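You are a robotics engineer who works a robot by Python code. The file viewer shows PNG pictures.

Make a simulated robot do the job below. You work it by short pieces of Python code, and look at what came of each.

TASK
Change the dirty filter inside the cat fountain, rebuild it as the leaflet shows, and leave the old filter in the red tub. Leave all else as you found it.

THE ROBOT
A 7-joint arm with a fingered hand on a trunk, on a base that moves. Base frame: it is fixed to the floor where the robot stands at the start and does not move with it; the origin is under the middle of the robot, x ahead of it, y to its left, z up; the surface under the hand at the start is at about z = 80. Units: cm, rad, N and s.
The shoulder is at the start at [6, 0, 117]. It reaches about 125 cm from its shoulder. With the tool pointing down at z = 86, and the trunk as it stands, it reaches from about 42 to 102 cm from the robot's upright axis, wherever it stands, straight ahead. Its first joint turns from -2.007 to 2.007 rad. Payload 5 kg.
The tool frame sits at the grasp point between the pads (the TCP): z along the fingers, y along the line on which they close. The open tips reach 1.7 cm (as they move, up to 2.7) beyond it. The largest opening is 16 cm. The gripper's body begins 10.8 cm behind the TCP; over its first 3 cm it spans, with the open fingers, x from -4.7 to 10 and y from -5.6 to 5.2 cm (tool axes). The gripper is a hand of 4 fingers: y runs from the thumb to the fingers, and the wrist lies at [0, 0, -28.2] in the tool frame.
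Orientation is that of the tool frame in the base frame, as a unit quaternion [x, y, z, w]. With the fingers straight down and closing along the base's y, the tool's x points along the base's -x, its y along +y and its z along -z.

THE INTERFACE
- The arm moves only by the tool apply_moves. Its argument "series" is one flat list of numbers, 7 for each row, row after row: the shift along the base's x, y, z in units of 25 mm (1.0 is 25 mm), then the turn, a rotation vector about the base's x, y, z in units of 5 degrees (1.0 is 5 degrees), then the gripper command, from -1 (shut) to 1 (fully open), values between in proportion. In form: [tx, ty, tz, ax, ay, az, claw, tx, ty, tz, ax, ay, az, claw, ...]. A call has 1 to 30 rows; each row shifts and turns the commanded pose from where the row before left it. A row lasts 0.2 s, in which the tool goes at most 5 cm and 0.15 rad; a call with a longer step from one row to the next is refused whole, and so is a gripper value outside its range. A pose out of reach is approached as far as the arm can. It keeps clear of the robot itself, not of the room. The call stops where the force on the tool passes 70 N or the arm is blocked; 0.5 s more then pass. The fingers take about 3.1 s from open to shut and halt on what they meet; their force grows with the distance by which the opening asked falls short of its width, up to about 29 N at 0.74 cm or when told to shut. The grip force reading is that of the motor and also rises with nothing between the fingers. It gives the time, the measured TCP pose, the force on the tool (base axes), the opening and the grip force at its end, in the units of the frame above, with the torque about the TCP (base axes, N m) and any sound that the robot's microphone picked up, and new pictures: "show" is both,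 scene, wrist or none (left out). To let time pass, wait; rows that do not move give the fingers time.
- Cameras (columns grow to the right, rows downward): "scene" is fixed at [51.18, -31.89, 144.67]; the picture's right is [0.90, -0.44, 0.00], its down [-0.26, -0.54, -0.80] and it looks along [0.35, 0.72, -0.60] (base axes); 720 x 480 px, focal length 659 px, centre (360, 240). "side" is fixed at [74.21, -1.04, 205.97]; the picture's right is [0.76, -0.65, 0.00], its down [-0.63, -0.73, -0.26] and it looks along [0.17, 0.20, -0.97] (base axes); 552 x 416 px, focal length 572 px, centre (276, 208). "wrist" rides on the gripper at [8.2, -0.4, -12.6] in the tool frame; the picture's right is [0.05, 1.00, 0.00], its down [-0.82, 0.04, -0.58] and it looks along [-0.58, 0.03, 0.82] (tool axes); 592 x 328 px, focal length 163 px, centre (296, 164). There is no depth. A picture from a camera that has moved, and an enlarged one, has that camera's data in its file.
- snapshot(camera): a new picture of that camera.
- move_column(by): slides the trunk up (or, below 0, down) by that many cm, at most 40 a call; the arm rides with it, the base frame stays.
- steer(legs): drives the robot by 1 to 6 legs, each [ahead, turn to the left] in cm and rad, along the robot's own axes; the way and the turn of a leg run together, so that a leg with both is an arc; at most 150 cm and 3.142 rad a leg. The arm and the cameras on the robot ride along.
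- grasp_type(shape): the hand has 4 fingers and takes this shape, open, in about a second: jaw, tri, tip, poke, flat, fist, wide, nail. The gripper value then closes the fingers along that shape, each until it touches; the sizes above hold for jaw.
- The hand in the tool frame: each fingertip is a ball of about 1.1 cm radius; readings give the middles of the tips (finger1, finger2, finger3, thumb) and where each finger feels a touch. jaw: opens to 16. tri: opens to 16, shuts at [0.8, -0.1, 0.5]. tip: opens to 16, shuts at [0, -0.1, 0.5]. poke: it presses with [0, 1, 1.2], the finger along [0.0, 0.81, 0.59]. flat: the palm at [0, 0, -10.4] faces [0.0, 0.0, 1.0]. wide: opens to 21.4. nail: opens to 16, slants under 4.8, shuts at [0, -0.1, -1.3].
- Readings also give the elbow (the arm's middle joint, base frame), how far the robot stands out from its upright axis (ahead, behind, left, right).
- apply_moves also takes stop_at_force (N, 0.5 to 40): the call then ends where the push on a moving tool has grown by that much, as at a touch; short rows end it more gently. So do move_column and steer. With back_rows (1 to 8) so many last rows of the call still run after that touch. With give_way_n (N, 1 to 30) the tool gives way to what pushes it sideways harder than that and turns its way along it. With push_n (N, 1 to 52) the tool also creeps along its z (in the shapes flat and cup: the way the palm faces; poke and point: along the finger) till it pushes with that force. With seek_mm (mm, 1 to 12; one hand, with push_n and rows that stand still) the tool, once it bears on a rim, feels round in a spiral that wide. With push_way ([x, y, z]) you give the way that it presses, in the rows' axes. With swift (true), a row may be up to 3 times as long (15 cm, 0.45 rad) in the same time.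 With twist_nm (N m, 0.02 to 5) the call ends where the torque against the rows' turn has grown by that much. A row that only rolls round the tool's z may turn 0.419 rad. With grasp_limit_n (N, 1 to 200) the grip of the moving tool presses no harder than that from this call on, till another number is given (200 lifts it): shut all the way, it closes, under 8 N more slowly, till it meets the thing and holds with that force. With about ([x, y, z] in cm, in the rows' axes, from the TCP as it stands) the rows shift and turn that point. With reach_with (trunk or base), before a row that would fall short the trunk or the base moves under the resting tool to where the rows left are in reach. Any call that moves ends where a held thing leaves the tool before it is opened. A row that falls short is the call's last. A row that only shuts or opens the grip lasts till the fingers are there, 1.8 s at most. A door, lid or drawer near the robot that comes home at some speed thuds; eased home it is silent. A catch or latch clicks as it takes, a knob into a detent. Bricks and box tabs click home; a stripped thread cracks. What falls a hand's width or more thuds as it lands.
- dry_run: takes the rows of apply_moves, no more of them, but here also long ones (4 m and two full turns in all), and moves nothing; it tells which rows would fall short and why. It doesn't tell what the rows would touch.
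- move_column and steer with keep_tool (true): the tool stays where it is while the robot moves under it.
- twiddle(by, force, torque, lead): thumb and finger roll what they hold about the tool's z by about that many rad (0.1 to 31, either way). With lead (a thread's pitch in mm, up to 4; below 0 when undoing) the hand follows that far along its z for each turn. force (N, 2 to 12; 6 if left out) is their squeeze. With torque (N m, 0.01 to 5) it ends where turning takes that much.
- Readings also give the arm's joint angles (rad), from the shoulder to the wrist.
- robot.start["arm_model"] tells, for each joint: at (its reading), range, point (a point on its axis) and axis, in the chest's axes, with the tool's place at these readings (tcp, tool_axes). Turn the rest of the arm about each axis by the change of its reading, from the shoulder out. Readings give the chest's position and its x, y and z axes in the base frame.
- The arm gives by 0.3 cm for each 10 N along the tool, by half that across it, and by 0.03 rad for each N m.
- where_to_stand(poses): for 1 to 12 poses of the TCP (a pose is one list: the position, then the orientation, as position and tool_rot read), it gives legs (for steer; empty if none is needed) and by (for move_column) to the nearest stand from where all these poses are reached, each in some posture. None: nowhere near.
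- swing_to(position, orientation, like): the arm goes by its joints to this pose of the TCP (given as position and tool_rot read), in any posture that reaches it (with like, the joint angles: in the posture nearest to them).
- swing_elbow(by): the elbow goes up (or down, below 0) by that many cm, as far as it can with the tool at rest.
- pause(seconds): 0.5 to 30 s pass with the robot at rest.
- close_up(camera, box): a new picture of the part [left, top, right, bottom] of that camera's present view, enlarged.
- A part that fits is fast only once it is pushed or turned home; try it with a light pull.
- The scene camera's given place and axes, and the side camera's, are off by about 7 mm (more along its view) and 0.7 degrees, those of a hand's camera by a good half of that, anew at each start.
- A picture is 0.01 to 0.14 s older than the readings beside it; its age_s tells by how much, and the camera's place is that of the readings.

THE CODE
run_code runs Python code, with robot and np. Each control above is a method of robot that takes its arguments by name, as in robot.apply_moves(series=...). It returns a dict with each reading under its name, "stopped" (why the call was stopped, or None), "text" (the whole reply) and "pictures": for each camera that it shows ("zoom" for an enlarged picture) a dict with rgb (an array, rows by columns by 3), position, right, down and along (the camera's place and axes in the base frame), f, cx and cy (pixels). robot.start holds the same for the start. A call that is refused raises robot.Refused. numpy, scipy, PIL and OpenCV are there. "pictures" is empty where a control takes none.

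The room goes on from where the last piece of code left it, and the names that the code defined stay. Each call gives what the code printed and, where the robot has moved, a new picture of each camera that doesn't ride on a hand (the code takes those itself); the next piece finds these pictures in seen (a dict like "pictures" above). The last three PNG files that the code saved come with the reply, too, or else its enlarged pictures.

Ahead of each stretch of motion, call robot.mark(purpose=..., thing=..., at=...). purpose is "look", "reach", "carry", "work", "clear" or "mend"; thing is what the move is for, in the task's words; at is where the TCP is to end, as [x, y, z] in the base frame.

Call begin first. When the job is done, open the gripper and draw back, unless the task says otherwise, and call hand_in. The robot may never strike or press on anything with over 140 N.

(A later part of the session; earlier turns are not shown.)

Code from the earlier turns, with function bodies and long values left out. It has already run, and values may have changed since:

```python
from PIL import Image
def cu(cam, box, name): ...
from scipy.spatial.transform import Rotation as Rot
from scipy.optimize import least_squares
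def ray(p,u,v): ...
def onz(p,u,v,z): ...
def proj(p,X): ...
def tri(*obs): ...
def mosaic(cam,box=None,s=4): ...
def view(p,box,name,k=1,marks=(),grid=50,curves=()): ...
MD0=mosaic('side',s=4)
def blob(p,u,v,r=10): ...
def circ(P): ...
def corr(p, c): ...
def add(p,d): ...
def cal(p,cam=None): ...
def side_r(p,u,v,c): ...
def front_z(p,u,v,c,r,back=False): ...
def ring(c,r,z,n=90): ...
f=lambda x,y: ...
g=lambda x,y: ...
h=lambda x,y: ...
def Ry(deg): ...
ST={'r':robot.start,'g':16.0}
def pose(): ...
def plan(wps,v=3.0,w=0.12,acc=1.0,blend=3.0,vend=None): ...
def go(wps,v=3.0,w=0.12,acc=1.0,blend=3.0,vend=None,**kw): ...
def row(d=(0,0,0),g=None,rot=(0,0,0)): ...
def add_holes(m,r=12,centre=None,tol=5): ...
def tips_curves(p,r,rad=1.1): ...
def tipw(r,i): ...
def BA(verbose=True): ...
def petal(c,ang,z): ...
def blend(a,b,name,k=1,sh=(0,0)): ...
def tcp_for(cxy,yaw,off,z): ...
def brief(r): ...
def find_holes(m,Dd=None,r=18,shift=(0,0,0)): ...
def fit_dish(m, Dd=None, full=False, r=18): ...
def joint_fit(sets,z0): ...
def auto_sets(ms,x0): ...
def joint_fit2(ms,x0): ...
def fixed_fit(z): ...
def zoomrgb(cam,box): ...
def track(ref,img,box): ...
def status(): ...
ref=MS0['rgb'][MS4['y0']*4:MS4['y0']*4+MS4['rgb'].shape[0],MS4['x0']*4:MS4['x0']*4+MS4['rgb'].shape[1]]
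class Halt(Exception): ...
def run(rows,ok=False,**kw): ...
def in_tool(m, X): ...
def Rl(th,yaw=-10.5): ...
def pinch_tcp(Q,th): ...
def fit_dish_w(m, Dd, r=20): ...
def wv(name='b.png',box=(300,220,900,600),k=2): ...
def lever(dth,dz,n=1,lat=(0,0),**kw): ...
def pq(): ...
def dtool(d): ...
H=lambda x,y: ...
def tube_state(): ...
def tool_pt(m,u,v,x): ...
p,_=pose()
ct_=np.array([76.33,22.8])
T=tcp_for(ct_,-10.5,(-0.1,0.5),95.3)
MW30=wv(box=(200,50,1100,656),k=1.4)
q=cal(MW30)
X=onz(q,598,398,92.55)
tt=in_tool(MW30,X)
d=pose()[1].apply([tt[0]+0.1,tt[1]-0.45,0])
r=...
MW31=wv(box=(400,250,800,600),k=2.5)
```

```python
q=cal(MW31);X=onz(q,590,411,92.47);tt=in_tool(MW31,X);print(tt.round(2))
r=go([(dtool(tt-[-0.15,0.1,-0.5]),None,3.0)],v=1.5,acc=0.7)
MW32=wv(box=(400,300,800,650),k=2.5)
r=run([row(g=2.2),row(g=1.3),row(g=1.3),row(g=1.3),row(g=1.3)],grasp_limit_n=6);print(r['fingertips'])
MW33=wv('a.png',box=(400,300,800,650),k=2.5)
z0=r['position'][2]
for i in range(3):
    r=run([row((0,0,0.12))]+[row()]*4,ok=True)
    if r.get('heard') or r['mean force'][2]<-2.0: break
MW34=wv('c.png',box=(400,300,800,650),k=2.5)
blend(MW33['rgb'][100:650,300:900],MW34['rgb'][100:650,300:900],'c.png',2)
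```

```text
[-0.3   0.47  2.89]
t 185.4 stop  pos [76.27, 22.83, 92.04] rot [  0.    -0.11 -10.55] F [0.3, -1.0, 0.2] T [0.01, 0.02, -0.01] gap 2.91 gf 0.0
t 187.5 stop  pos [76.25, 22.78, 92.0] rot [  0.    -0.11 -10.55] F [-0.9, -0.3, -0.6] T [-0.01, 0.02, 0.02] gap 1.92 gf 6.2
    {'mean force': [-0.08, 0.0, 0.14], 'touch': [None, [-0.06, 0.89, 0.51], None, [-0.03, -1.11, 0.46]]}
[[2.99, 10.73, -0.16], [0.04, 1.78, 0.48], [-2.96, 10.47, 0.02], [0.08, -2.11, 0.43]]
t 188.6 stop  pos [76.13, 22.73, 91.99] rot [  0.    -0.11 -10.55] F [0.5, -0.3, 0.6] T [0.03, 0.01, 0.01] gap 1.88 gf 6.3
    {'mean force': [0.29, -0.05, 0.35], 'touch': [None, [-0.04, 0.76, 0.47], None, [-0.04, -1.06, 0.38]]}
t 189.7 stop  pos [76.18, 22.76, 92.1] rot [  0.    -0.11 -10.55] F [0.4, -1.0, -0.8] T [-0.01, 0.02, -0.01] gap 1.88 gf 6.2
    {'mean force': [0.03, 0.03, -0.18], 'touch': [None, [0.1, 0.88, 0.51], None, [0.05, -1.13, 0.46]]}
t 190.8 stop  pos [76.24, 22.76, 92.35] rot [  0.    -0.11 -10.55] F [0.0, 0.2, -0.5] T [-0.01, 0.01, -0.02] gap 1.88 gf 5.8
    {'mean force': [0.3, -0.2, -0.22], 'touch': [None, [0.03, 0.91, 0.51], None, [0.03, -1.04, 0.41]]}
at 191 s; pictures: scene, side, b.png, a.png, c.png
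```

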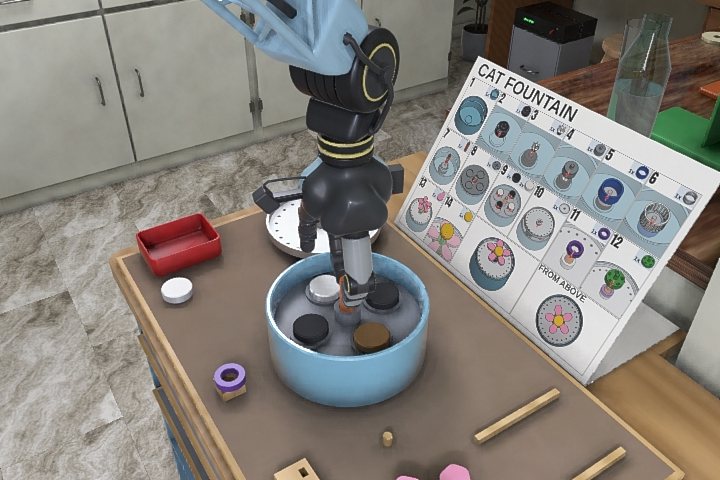

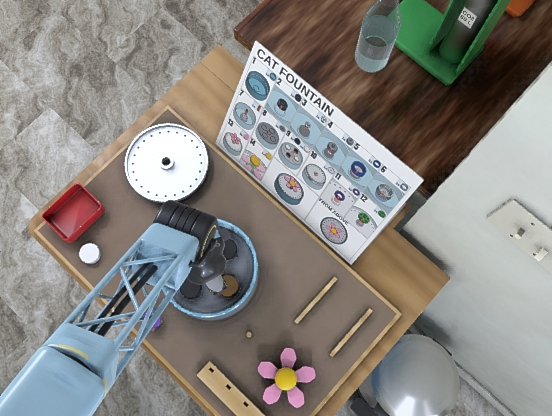

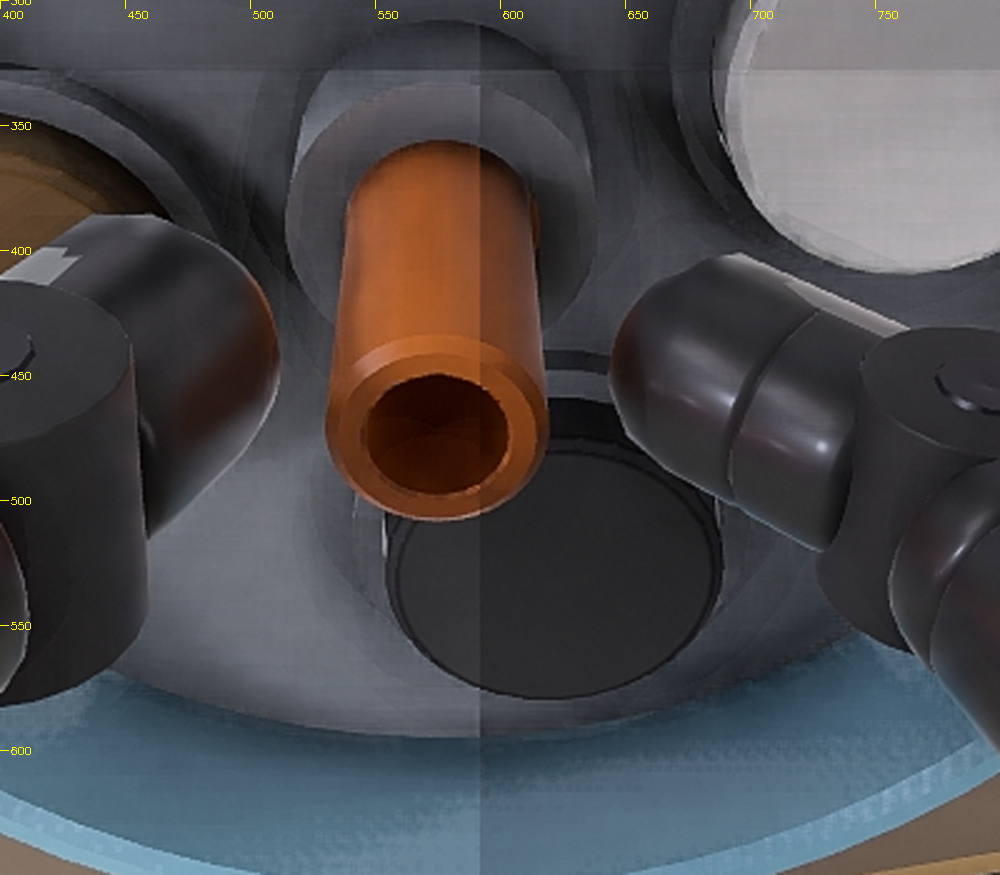

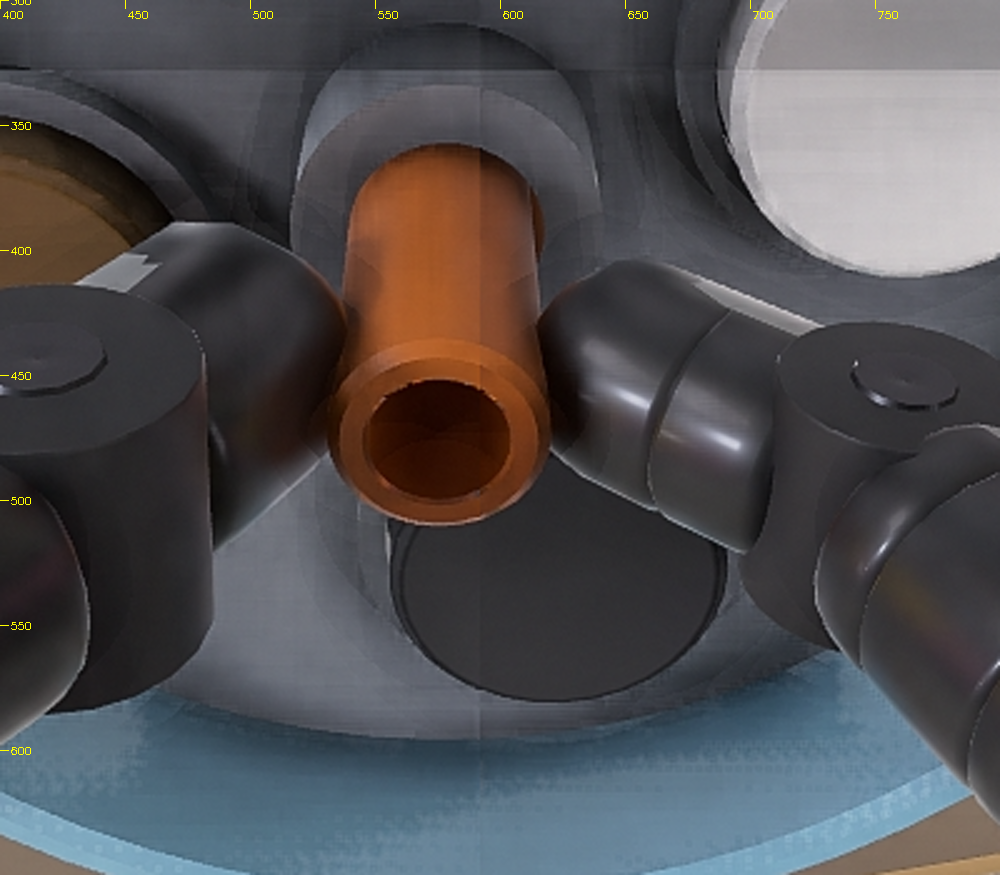

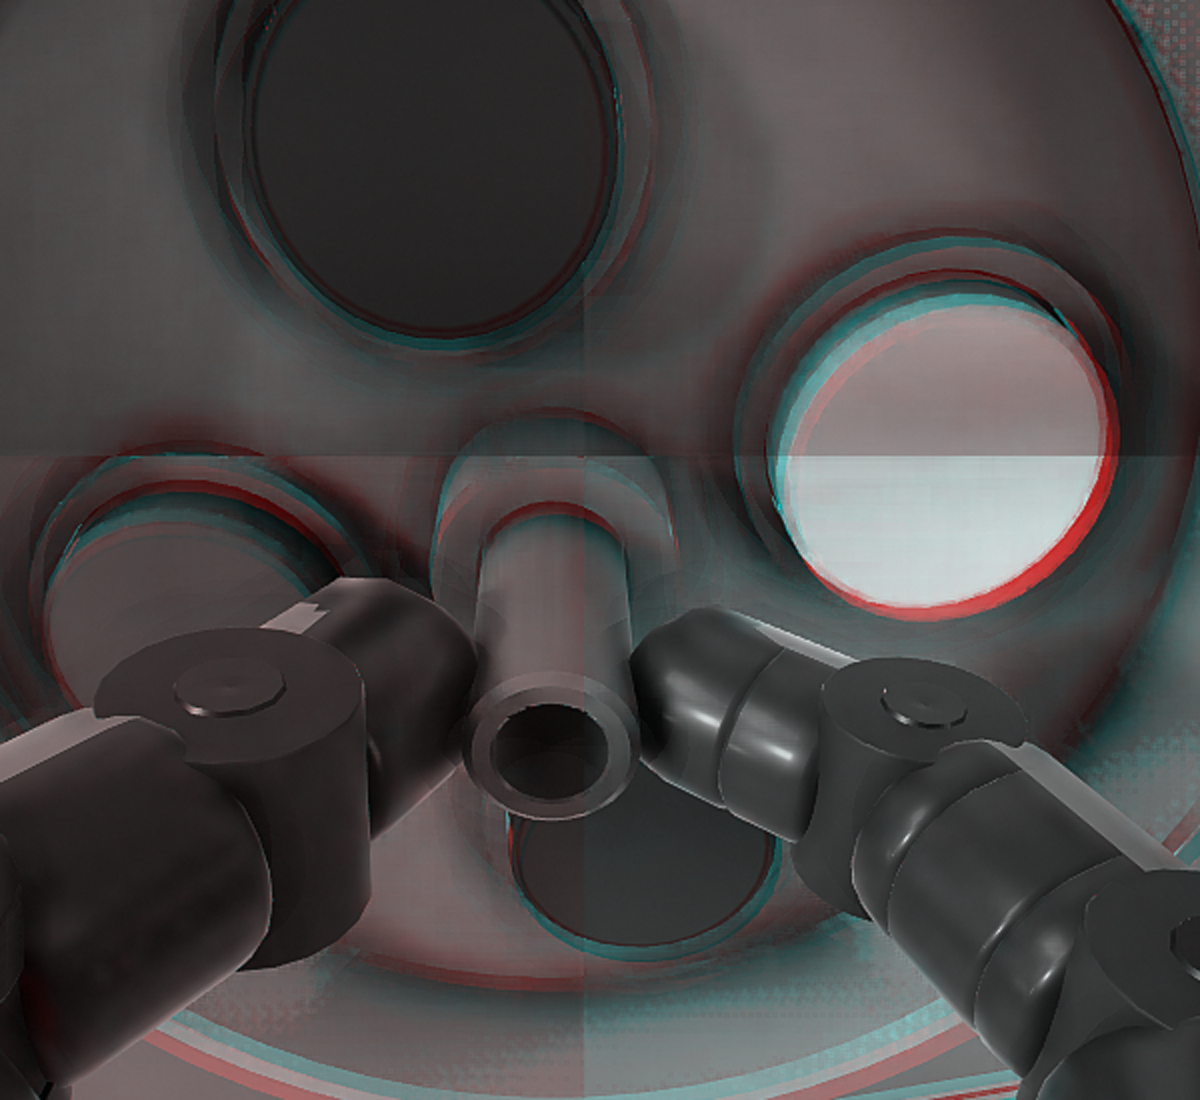

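```python
robot.mark(purpose='mend',thing='filter tray, out to reach the pump cover',at=[76.25,22.7,88.55])
r=run([row((0,0,-0.15),g=1.3)]*3+[row(g=1.3)],stop_at_force=3)
r=run([row(g=2.4),row(g=3.4),row(g=4.4)],ok=True)
p,_=pose()
r=go([([p[0],p[1],91.2],Ry(-30),4.4),([p[0],p[1],89.8],Ry(-37.6),4.4)],v=1.5,w=0.1,acc=0.7,blend=0.7)
print(r['fingertips'])
MW35=wv(box=(250,150,950,656),k=1.7)
cu('scene',[270,230,430,370],'a.png');
```

```text
t 192.2 stop stopped in row 4: the force on the tool changed by as much as was aske pos [76.17, 22.85, 91.95] rot [  0.    -0.11 -10.55] F [-0.3, -1.2, 0.9] T [0.02, 0.0, 0.03] gap 1.88 gf 6.4
    {'touch': [None, [0.05, 0.91, 0.52], None, [0.04, -1.09, 0.42]]}
t 194.5 stop  pos [76.17, 22.85, 91.9] rot [  0.    -0.11 -10.55] F [-0.2, -0.7, 0.1] T [-0.04, 0.02, 0.01] gap 4.47 gf 0.1
    {'mean force': [0.1, 0.0, 0.45]}
t 196.4 stop  pos [76.22, 22.78, 89.76] rot [  0.12   0.12 -37.56] F [0.0, -0.5, -0.8] T [0.0, 0.02, 0.01] gap 4.47 gf 0.1
[[3.0, 12.37, -1.52], [-0.02, 3.19, 0.55], [-2.98, 12.46, -1.35], [0.07, -3.46, 0.43]]
a.png (480, 720, 3) 2260.8 394.3 34.3
at 196 s; pictures: scene, side, b.png, a.png
```

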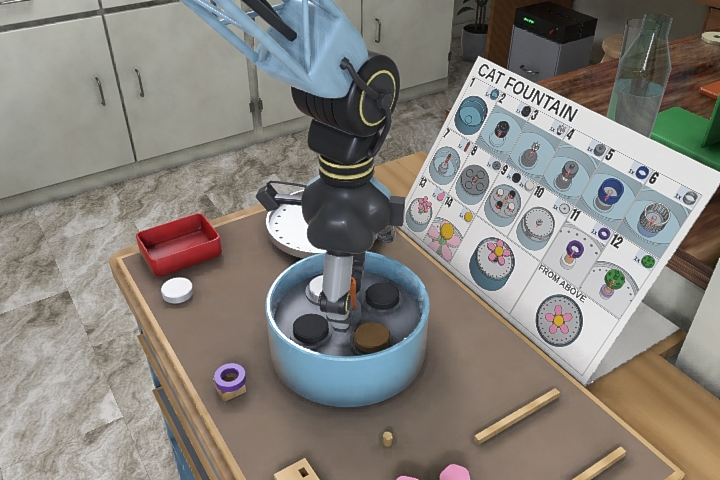

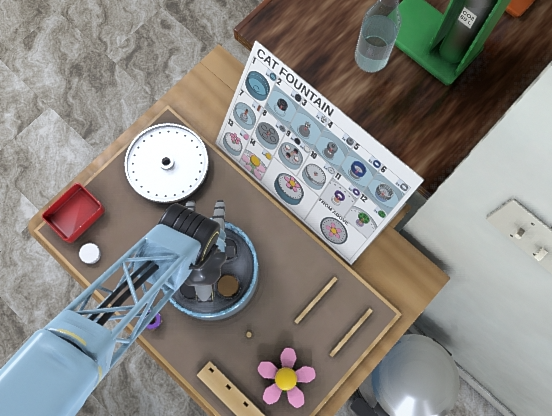

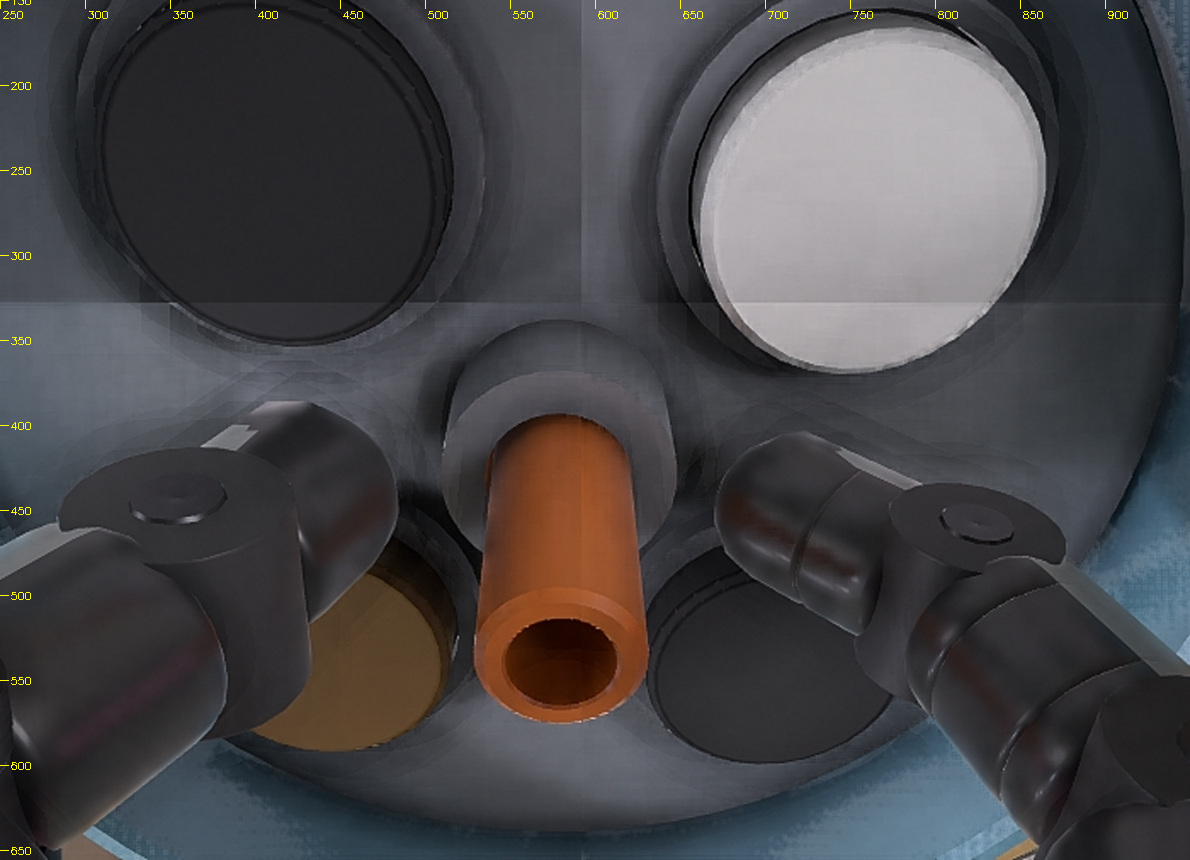

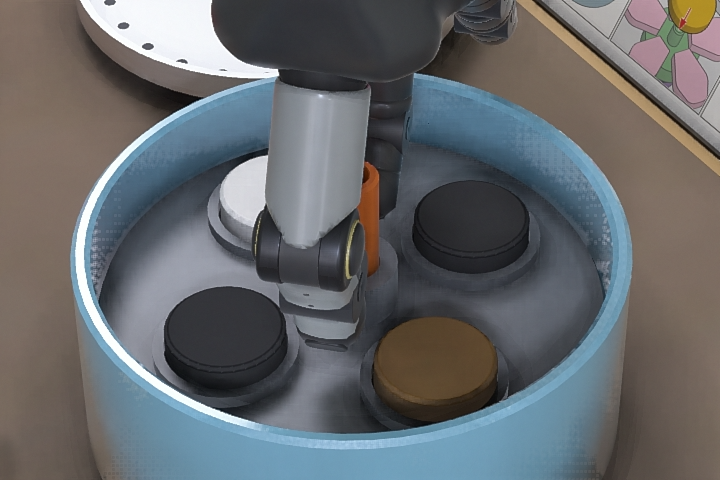

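```python
from scipy.ndimage import map_coordinates, gaussian_filter
def edge_pts(m,q,C,r,angs,w,nrm=None,sign=0):
    im=m.setdefault('_s',None)
    if im is None: im=m['_s']=np.dstack([gaussian_filter(m['rgb'][...,i].astype(np.float32),0.9) for i in range(3)])
    Rn=Rot.from_rotvec(nrm if nrm is not None else [0,0,0])
    pt=lambda rr:proj(q,C+Rn.apply(np.c_[rr*np.cos(angs),rr*np.sin(angs),0*angs]))
    U=pt(r);tn=np.gradient(U,axis=0) if False else None
    U2=proj(q,C+Rn.apply(np.c_[r*np.cos(angs+.01),r*np.sin(angs+.01),0*angs]));T_=U2-U;N=np.c_[T_[:,1],-T_[:,0]];N/=np.linalg.norm(N,axis=1)[:,None]
    N*=np.sign(((pt(r*1.05)-U)*N).sum(1))[:,None]
    ts=np.arange(-w,w+.01,0.25);S_=U[:,None]+N[:,None]*ts[None,:,None]-0.5
    V=np.stack([map_coordinates(im[...,i],[S_[...,1],S_[...,0]],order=1,mode='nearest') for i in range(3)],-1)
    G=np.gradient(V,axis=1);G=np.linalg.norm(G,axis=2) if sign==0 else sign*G.sum(2)
    k=G.argmax(1);return U+N*ts[k][:,None],G.max(1)
def fit_circle(m,C,r,arcs=((0,360),),ws=(6,3),free_z=False,sign=0,tilt=False,quiet=False):
    q=cal(m);angs=np.radians(np.concatenate([np.arange(a,b,3.) for a,b in arcs]));C=np.array(C,float);nr=np.zeros(3)
    for w in ws:
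        E,_=edge_pts(m,q,C,r,angs,w,nr,sign);Ds=np.array([ray(q,*e_)[1] for e_ in E]);o=q['position']
        def rs(x):
            Cc=np.array([x[0],x[1],x[2] if free_z else C[2]]);n=Rot.from_rotvec([x[3],x[4],0] if tilt else nr).apply([0,0,1])
            X=o+Ds*(((Cc-o)@n)/(Ds@n))[:,None];return np.r_[np.linalg.norm(X-Cc,axis=1)-r,1e-4*(x[2]-C[2]),1e-4*x[3:]]
        s=least_squares(rs,[*C,*nr[:2]],loss='cauchy',f_scale=0.02)
        C=np.array([s.x[0],s.x[1],s.x[2] if free_z else C[2]])
        if tilt: nr=np.array([s.x[3],s.x[4],0])
    if not quiet: print('   circle',C.round(2),'inl',np.mean(abs(s.fun[:-3])<0.03).round(2),('tilt',np.degrees(nr[:2]).round(1)) if tilt else '',('tool',in_tool(m,C).round(2)) if m['cam']=='wrist' else '')
    return C
q=cal(MW35);X=onz(q,579,426,88.45)
Cs=fit_circle(MW35,X,1.7,arcs=((40,245),),ws=(8,3))
Ct=fit_circle(MW35,onz(q,580,540,92.47),0.63,ws=(5,2),free_z=True)
Cw=fit_circle(MW35,onz(q,762,268,87.9),2.19,arcs=((-130,40),),ws=(8,3),sign=-1)
view(MW35,(250,150,950,656),'b.png',k=1.7,curves=[proj(q,ring(Cs,1.7,Cs[2])),proj(q,ring(Ct,.63,Ct[2])),proj(q,ring(Cw,2.19,Cw[2]))])
```

```text
circle [76.49 22.55 88.45] inl 0.84  ('tool', array([-0.07,  0.16,  1.32]))
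   circle [76.45 22.62 92.64] inl 1.0  ('tool', array([ 0.  ,  0.19, -2.87]))
   circle [75.81 27.91 87.9 ] inl 0.93  ('tool', array([3.72, 3.99, 1.87]))
at 196 s; pictures: b.png
```

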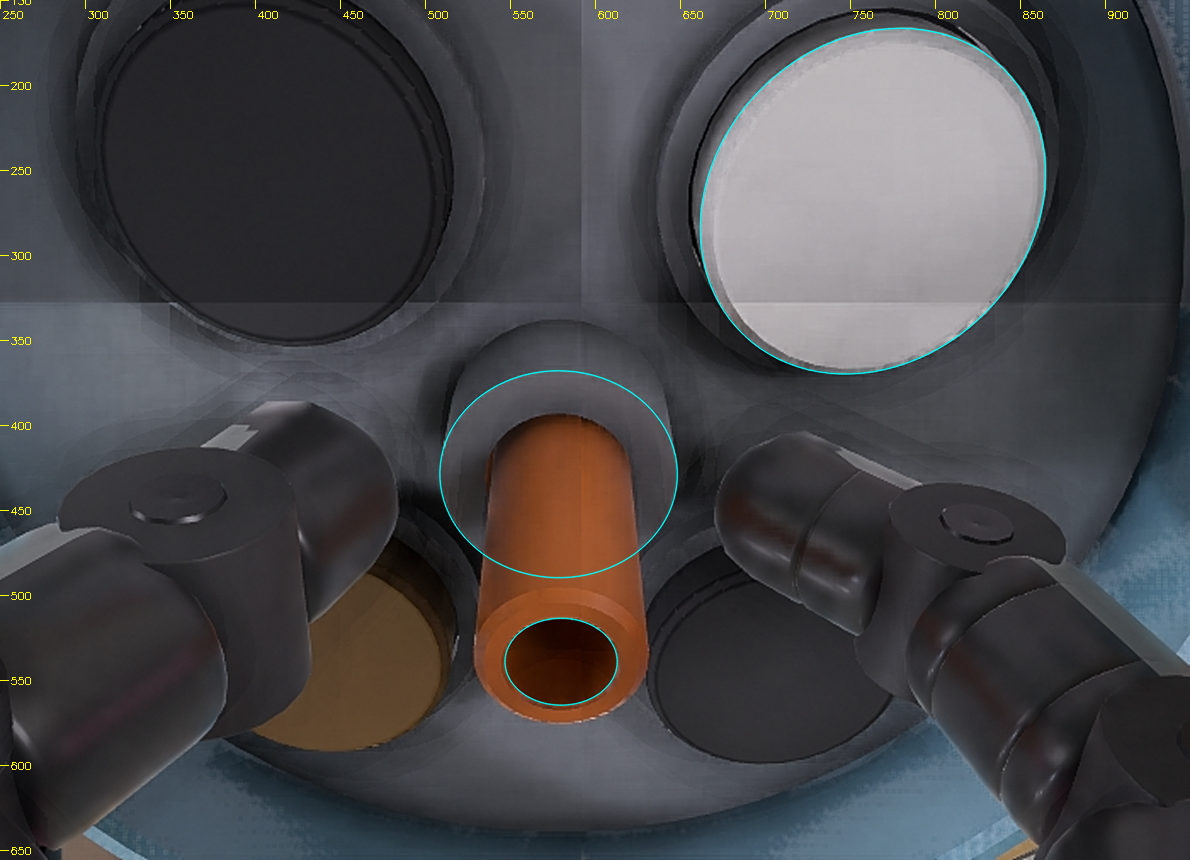

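```python
r=go([(dtool([0,0.05,1.27]),None,4.2)],v=1.0,acc=0.5)
r=run([row(g=3.4),row(g=2.6),row(g=2.6),row(g=2.6)],grasp_limit_n=200,ok=True);print(r['fingertips'])
MW36=wv(box=(250,150,950,656),k=1.7)
```

```text
t 197.6 stop  pos [76.37, 22.91, 88.59] rot [  0.12   0.12 -37.45] F [0.4, -0.3, 0.8] T [0.02, 0.02, 0.01] gap 4.28 gf 0.1
    {'touch': [None, [0.03, 3.04, 1.85], None, [-0.25, -3.85, 1.84]]}
t 199.1 stop  pos [76.33, 23.07, 88.58] rot [  0.23   0.12 -37.56] F [2.6, 2.7, 1.0] T [0.13, -0.03, -0.03] gap 3.37 gf 28.2
    {'mean force': [0.59, 0.44, 0.27], 'touch': [[2.86, 9.2, -1.14], [-0.05, 1.6, 0.42], [-2.83, 9.39, -1.22], [-0.08, -1.85, 0.35]]}
[[3.07, 10.77, -0.07], [-0.02, 2.35, 0.37], [-3.0, 10.84, -0.22], [-0.02, -2.73, 0.28]]
at 199 s; pictures: scene, side, b.png
```

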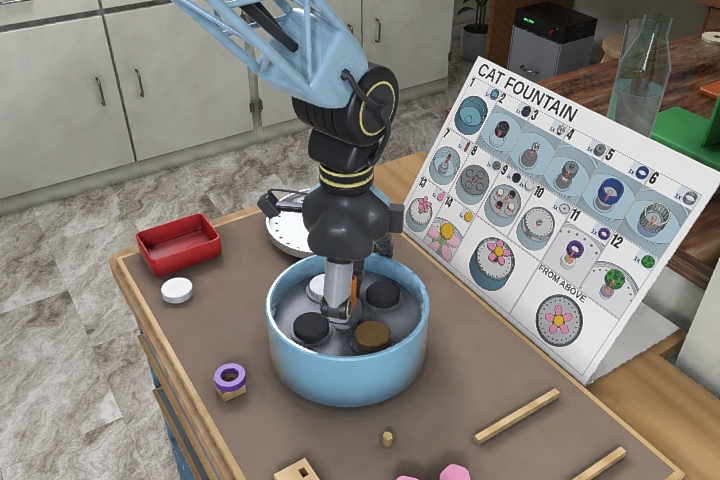

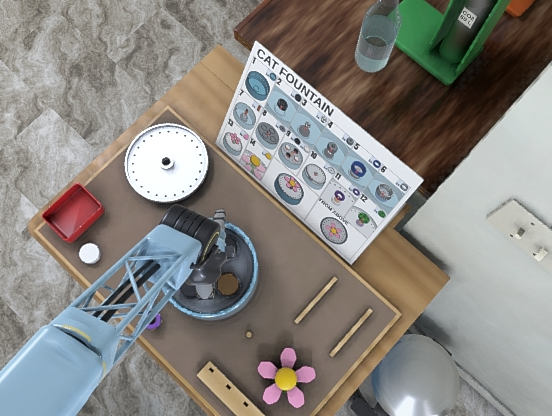

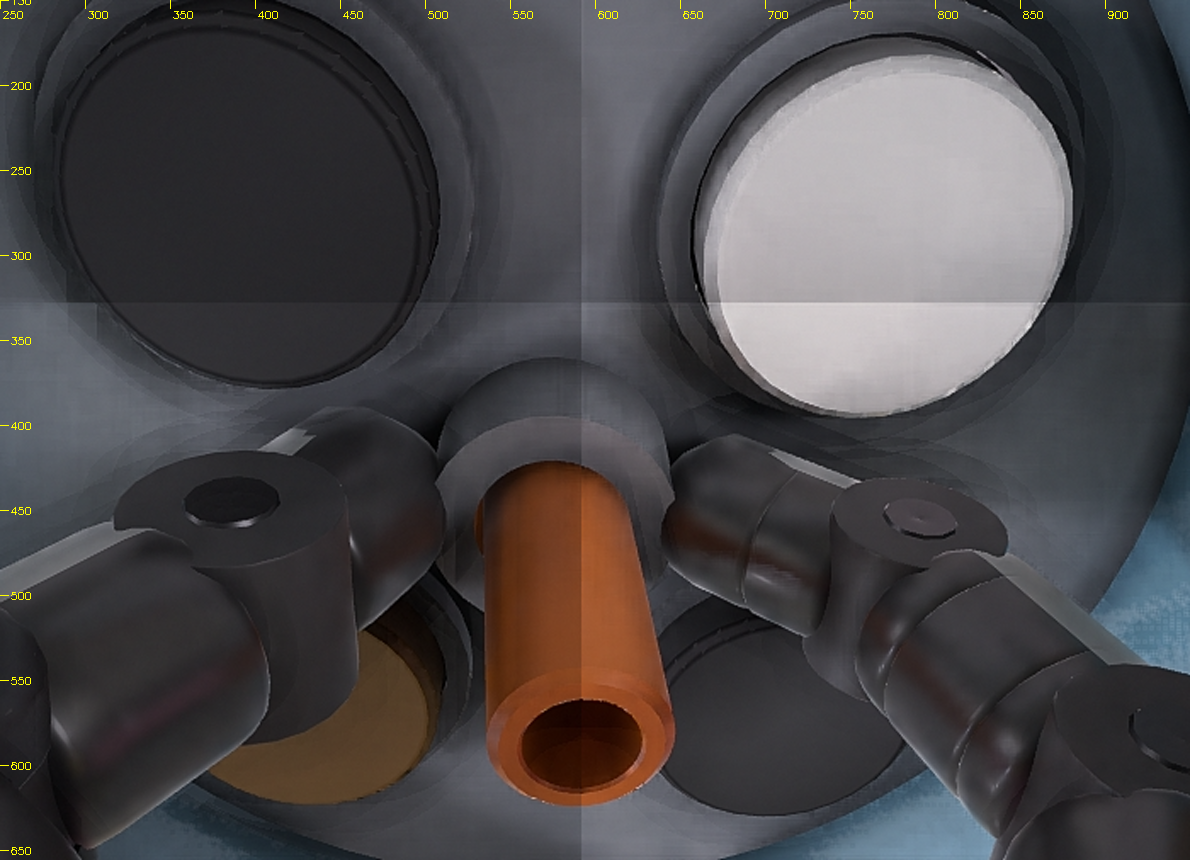

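```python
r=run([row(g=3.05)]*6,ok=True);print(r['fingertips'])
MW36=wv(box=(250,150,950,656),k=1.7)
MS5=mosaic('scene',[260,225,435,420],s=4)
blend(ref[:760],MS5['rgb'][:760],'a.png',1.4)
```

```text
t 200.9 stop  pos [76.46, 23.08, 88.74] rot [  0.23   0.12 -37.56] F [2.8, 3.2, 0.2] T [-0.02, 0.09, 0.03] gap 3.33 gf 10.8
    {'mean force': [1.97, 2.56, 0.8], 'touch': [[2.8, 9.08, -1.1], [-0.13, 1.42, 0.51], [-2.79, 9.19, -1.1], [-0.09, -1.98, 0.37]]}
[[3.06, 10.35, 0.1], [-0.01, 2.18, 0.53], [-2.97, 10.4, 0.03], [-0.05, -2.96, 0.35]]
at 201 s; pictures: scene, side, b.png, a.png
```

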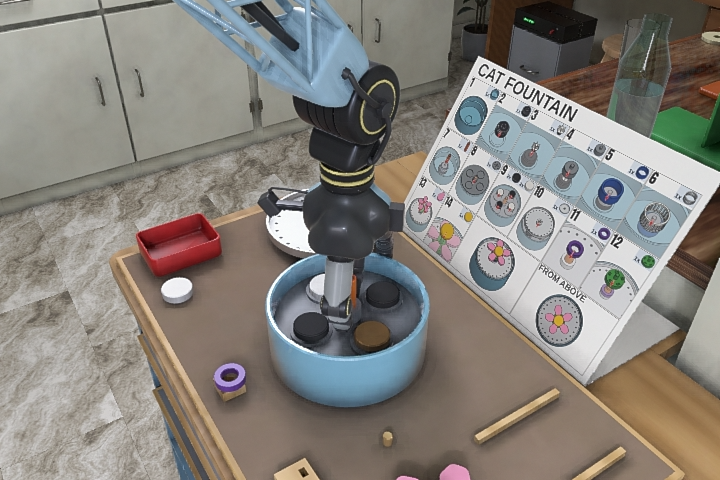

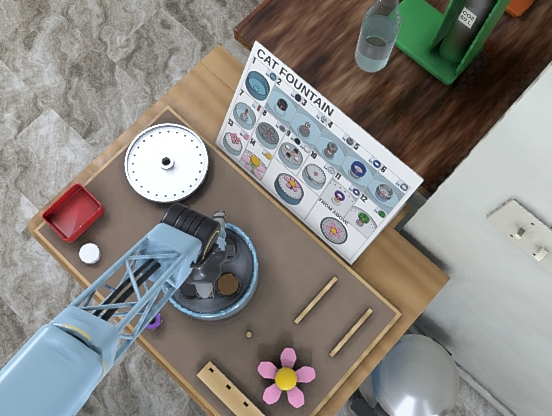

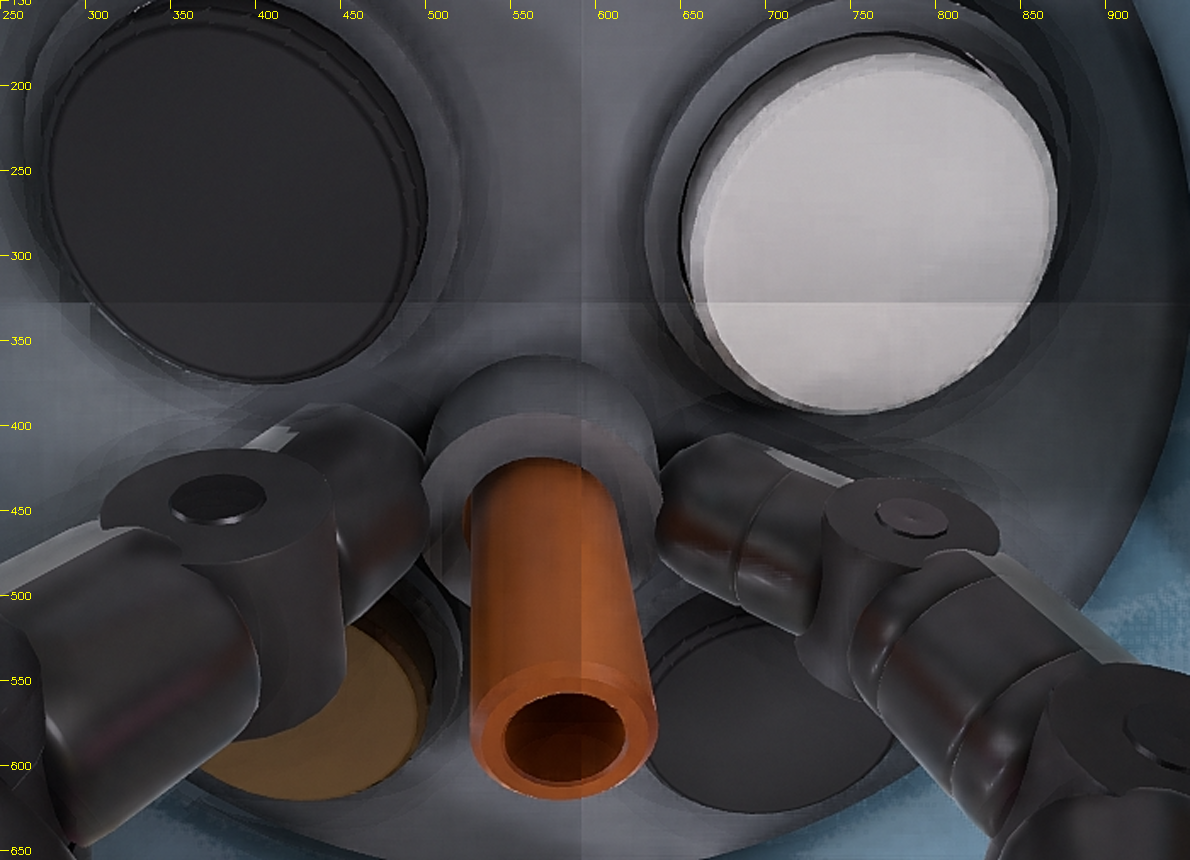

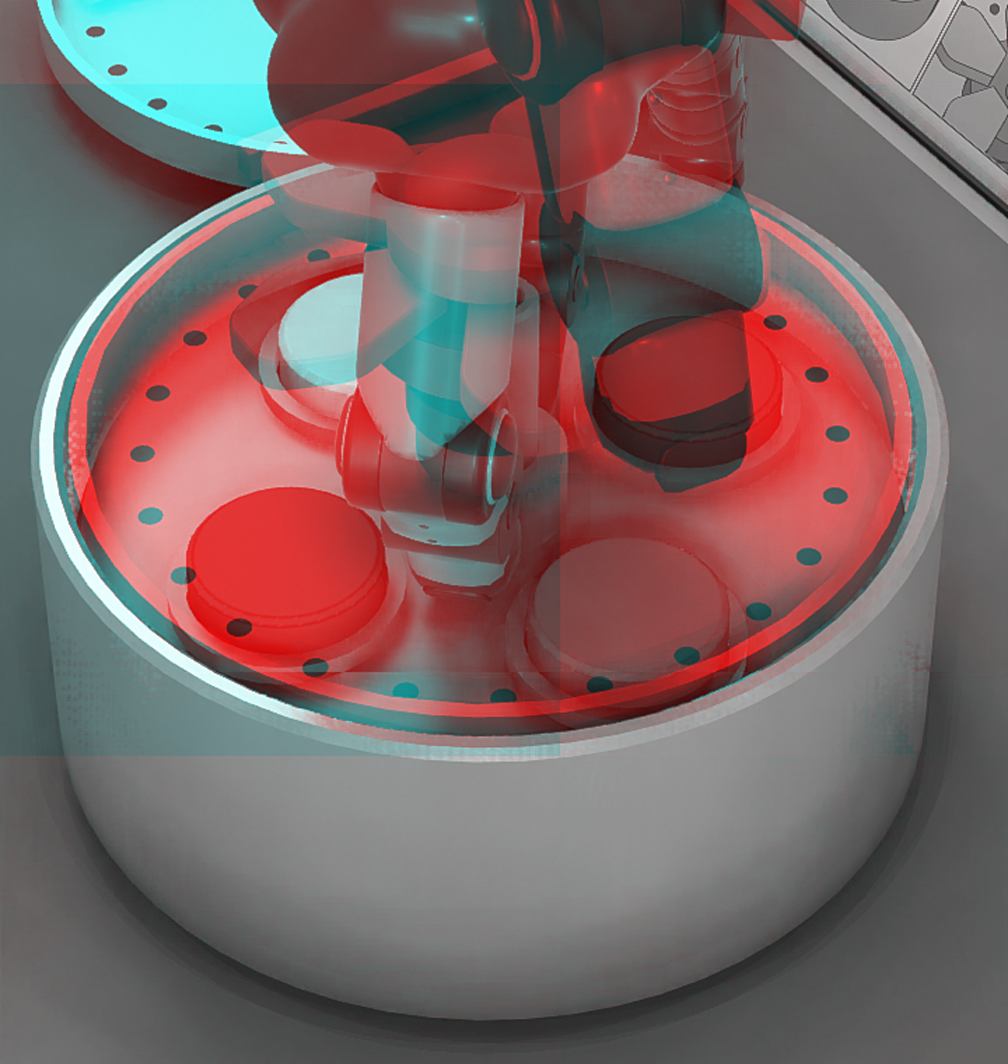

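```python
r=run([row((-0.08,-0.1,0.05),g=3.05),row((-0.08,-0.1,0.15),g=3.05)]+[row((0,0,d),g=3.05) for d in (0.3,0.4,0.5,0.4,0.3)]+[row(g=3.05)]*3,ok=True);print(r['fingertips'])
MW37=wv(box=(250,150,950,656),k=1.7)
cu('scene',[270,220,430,360],'a.png');
```

```text
t 203.4 stop  pos [76.08, 22.73, 90.59] rot [  0.47   0.   -37.45] F [1.2, 1.2, 1.1] T [0.16, -0.15, -0.03] gap 3.04 gf 2.3
    {'mean force': [1.8, 2.52, 0.79], 'touch': [[2.84, 9.51, 1.03], [-0.09, 1.58, 0.54], [-2.89, 9.65, 0.89], [-0.1, -1.74, 0.43]]}
[[2.96, 9.92, 0.2], [0.03, 2.5, 0.58], [-3.04, 10.04, 0.22], [-0.02, -2.84, 0.41]]
a.png (480, 720, 3) 2260.8 394.3 68.6
at 203 s; pictures: scene, side, b.png, a.png
```

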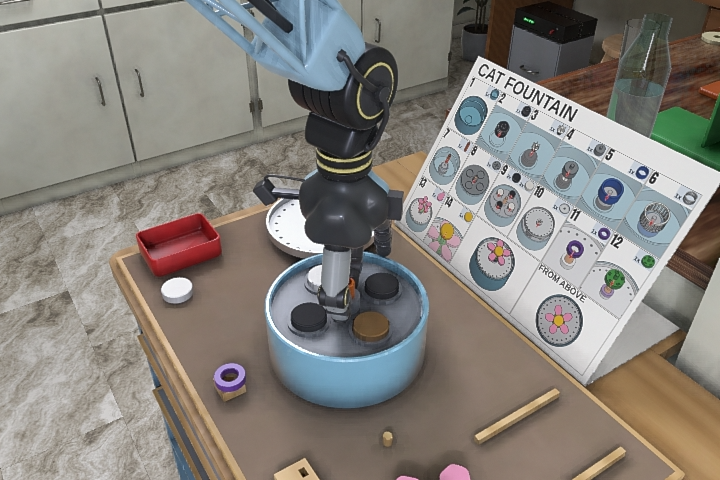

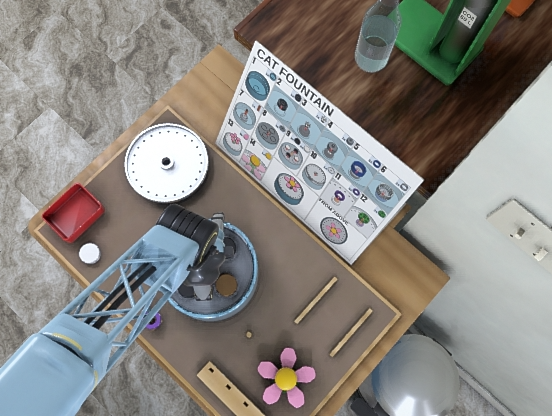

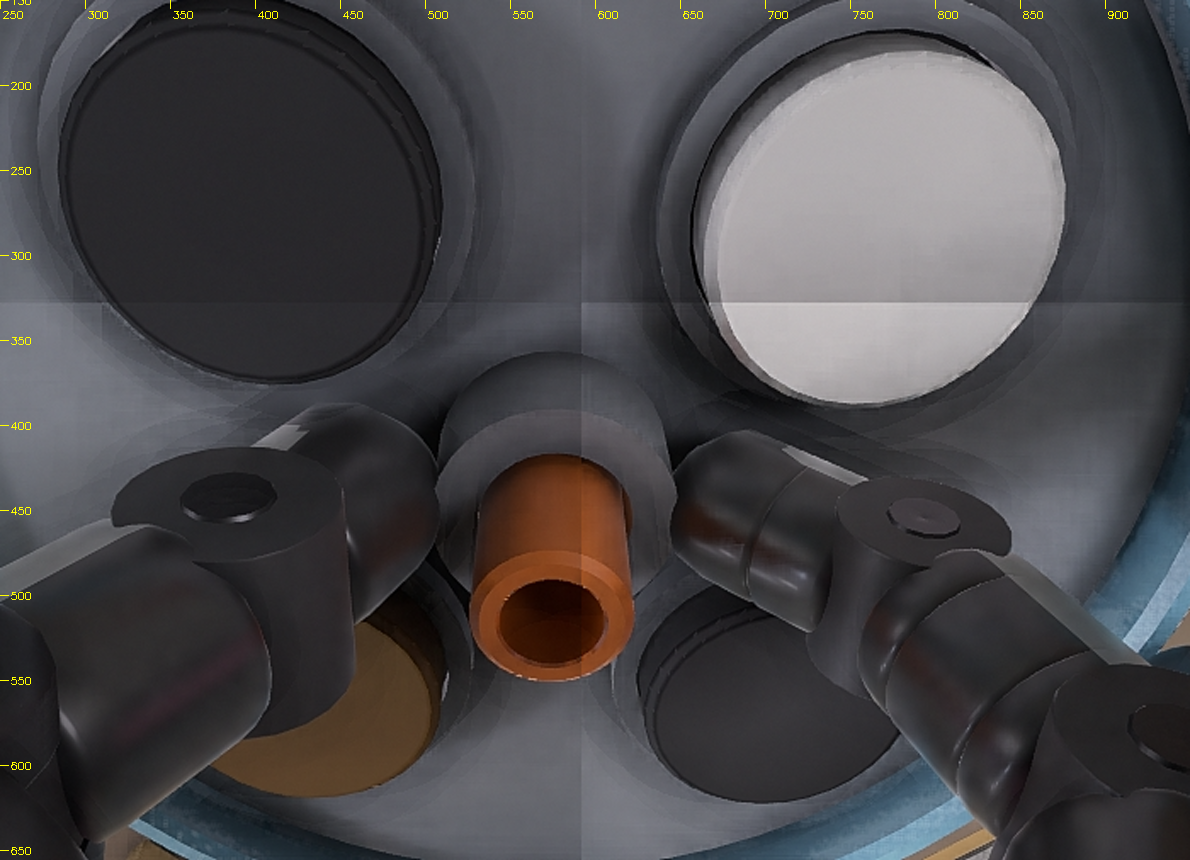

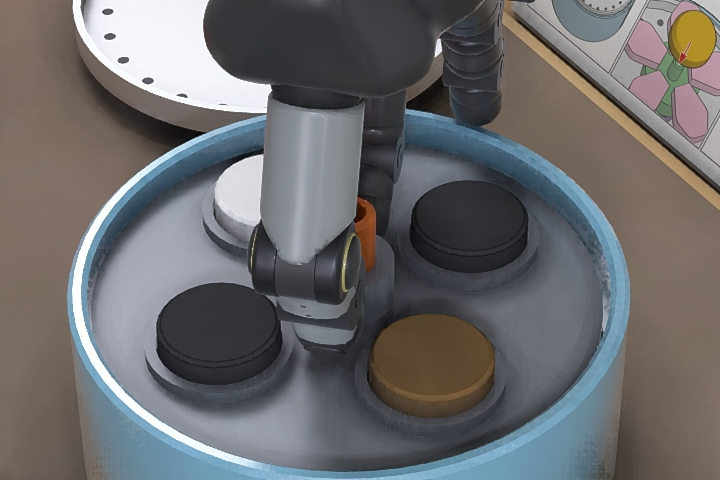

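```python
r=run([row(g=2.3)]*3,grasp_limit_n=11,ok=True);print(r['fingertips'])
assert r['grasp_force']>7
r=run([row((0,0,d),g=2.3) for d in (0.3,0.5,0.6,0.6,0.5,0.3)]+[row(g=2.3)]*2,ok=True);print(r['fingertips'])
MW38=wv(box=(250,150,950,656),k=1.7)
cu('scene',[270,220,430,360],'a.png');
```

```text
t 204.5 stop  pos [76.18, 22.84, 90.67] rot [  0.23   0.   -37.45] F [2.1, 2.4, 0.0] T [0.14, -0.09, 0.0] gap 3.04 gf 11.2
    {'mean force': [0.6, 0.79, -0.77], 'touch': [[2.89, 9.28, 0.97], [-0.08, 1.58, 0.49], [-2.92, 9.55, 0.93], [-0.1, -1.87, 0.46]]}
[[2.96, 9.92, 0.2], [0.0, 2.43, 0.6], [-3.04, 10.04, 0.22], [-0.03, -2.72, 0.4]]
t 206.4 stop  pos [76.11, 22.57, 93.63] rot [  0.12   0.12 -37.3 ] F [-0.2, 0.0, -1.8] T [0.0, -0.01, 0.04] gap 3.04 gf 11.4
    {'mean force': [-0.17, -0.02, -1.38], 'touch': [None, [-0.06, 1.75, 0.52], None, [-0.06, -1.79, 0.42]]}
[[3.05, 9.62, 0.43], [0.0, 2.43, 0.6], [-2.98, 9.51, 0.4], [-0.03, -2.72, 0.4]]
a.png (480, 720, 3) 2260.8 394.3 68.6
at 206 s; pictures: scene, side, b.png, a.png
```

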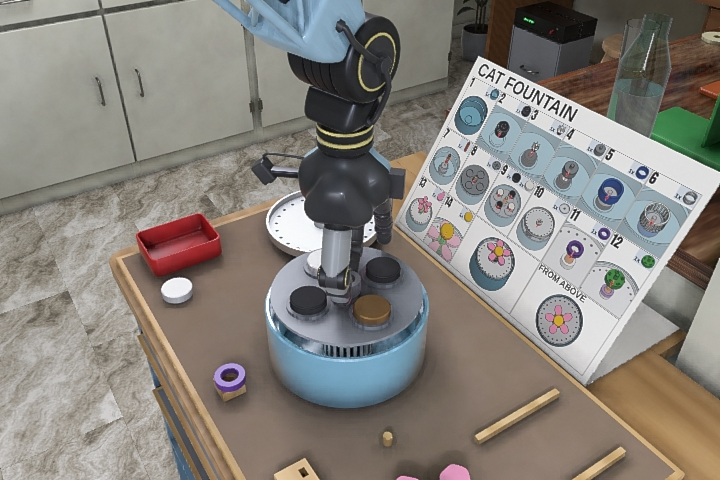

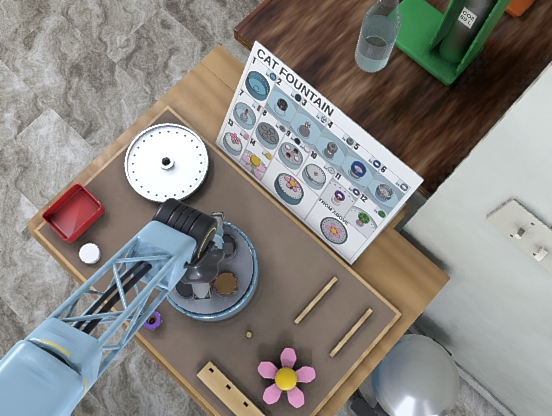

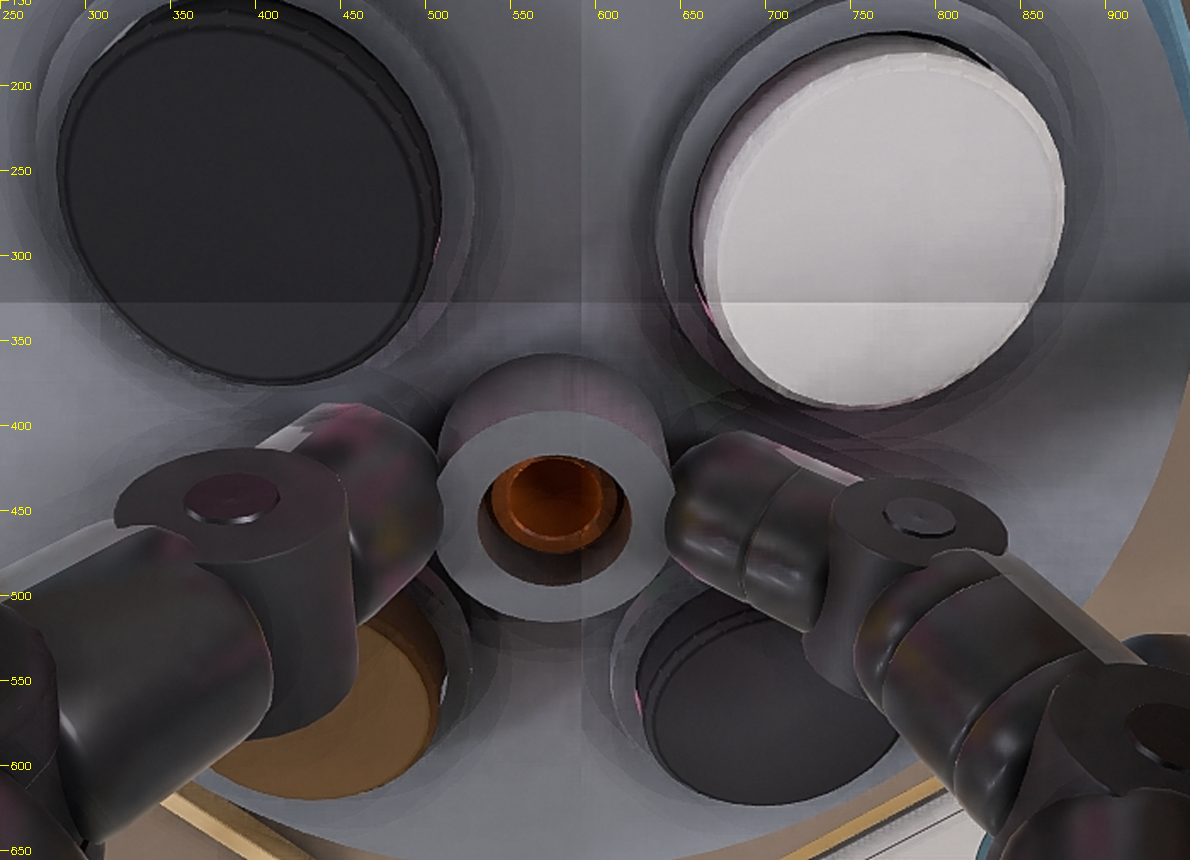

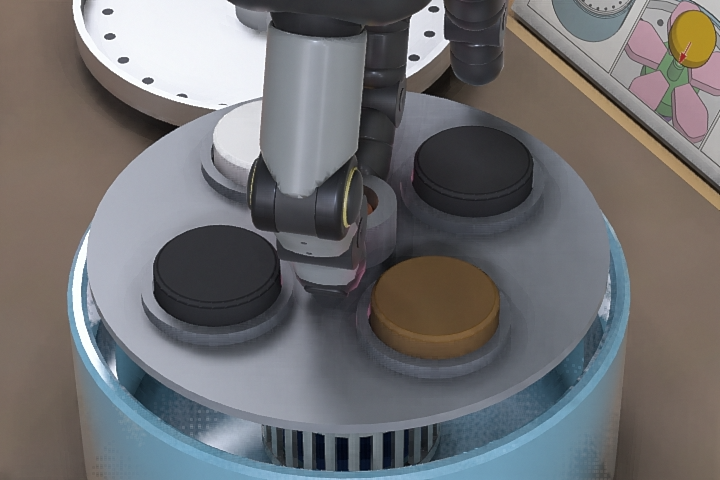

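```python
print('leaflet corner',onz(cal(MD0),1405,1057,80.5).round(1))
RT0=ST['r'];MWT0=MW38
TP=np.array([90.1,-1.1,85.4])
robot.mark(purpose='carry',thing='filter tray',at=[90.1,-1.1,84.2])
p,_=pose()
r=go([(p+[0,0,3.6],Ry(-37.4)),([89.2,0.6,97.0],Ry(-2)),([90.1,-1.1,90],Ry(0)),(TP,Ry(0))],v=2.6,acc=0.5,blend=2.0,vend=0.5)
r=run([row((0,0,-0.25))]*8,stop_at_force=3.5)
print(r['fingertips'])
MW39=wv(box=(250,150,950,656),k=1.7)
SP=cu('scene',[282,262,412,362],'a.png');SP['cam']='scene'
DP_=cu('side',[170,228,245,303],'c.png');DP_['cam']='side'
Image.fromarray(SP['rgb']).resize((1440,960),Image.BICUBIC).save('a.png')
Image.fromarray(DP_['rgb']).resize((1104,832),Image.BICUBIC).save('c.png')
```

```text
leaflet corner [100.8   4.7  80.5]
t 211.0 stop  pos [89.94, -1.01, 85.29] rot [ 0.   -0.11 -0.34] F [-0.3, -0.6, -1.7] T [0.0, 0.0, 0.0] gap 3.06 gf 11.3
    {'touch': [None, [-0.04, 1.54, 0.54], None, [-0.15, -1.78, 0.38]]}
t 212.7 stop stopped in row 6: the force on the tool changed by as much as was aske pos [90.07, -1.1, 84.25] rot [ 0.   -0.11 -0.34] F [-0.7, -1.1, 0.7] T [0.01, -0.02, 0.02] gap 3.14 gf 10.7
    {'touch': [None, [0.03, 1.61, 0.46], None, [-0.1, -1.78, 0.4]]}
[[2.99, 9.38, 0.55], [-0.01, 2.28, 0.53], [-2.98, 9.33, 0.53], [-0.03, -2.72, 0.4]]
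a.png (480, 720, 3) 3165.1 422.4 -105.6
c.png (416, 552, 3) 3169.8 655.9 -110.9
at 213 s; pictures: scene, side, b.png, a.png, c.png
```

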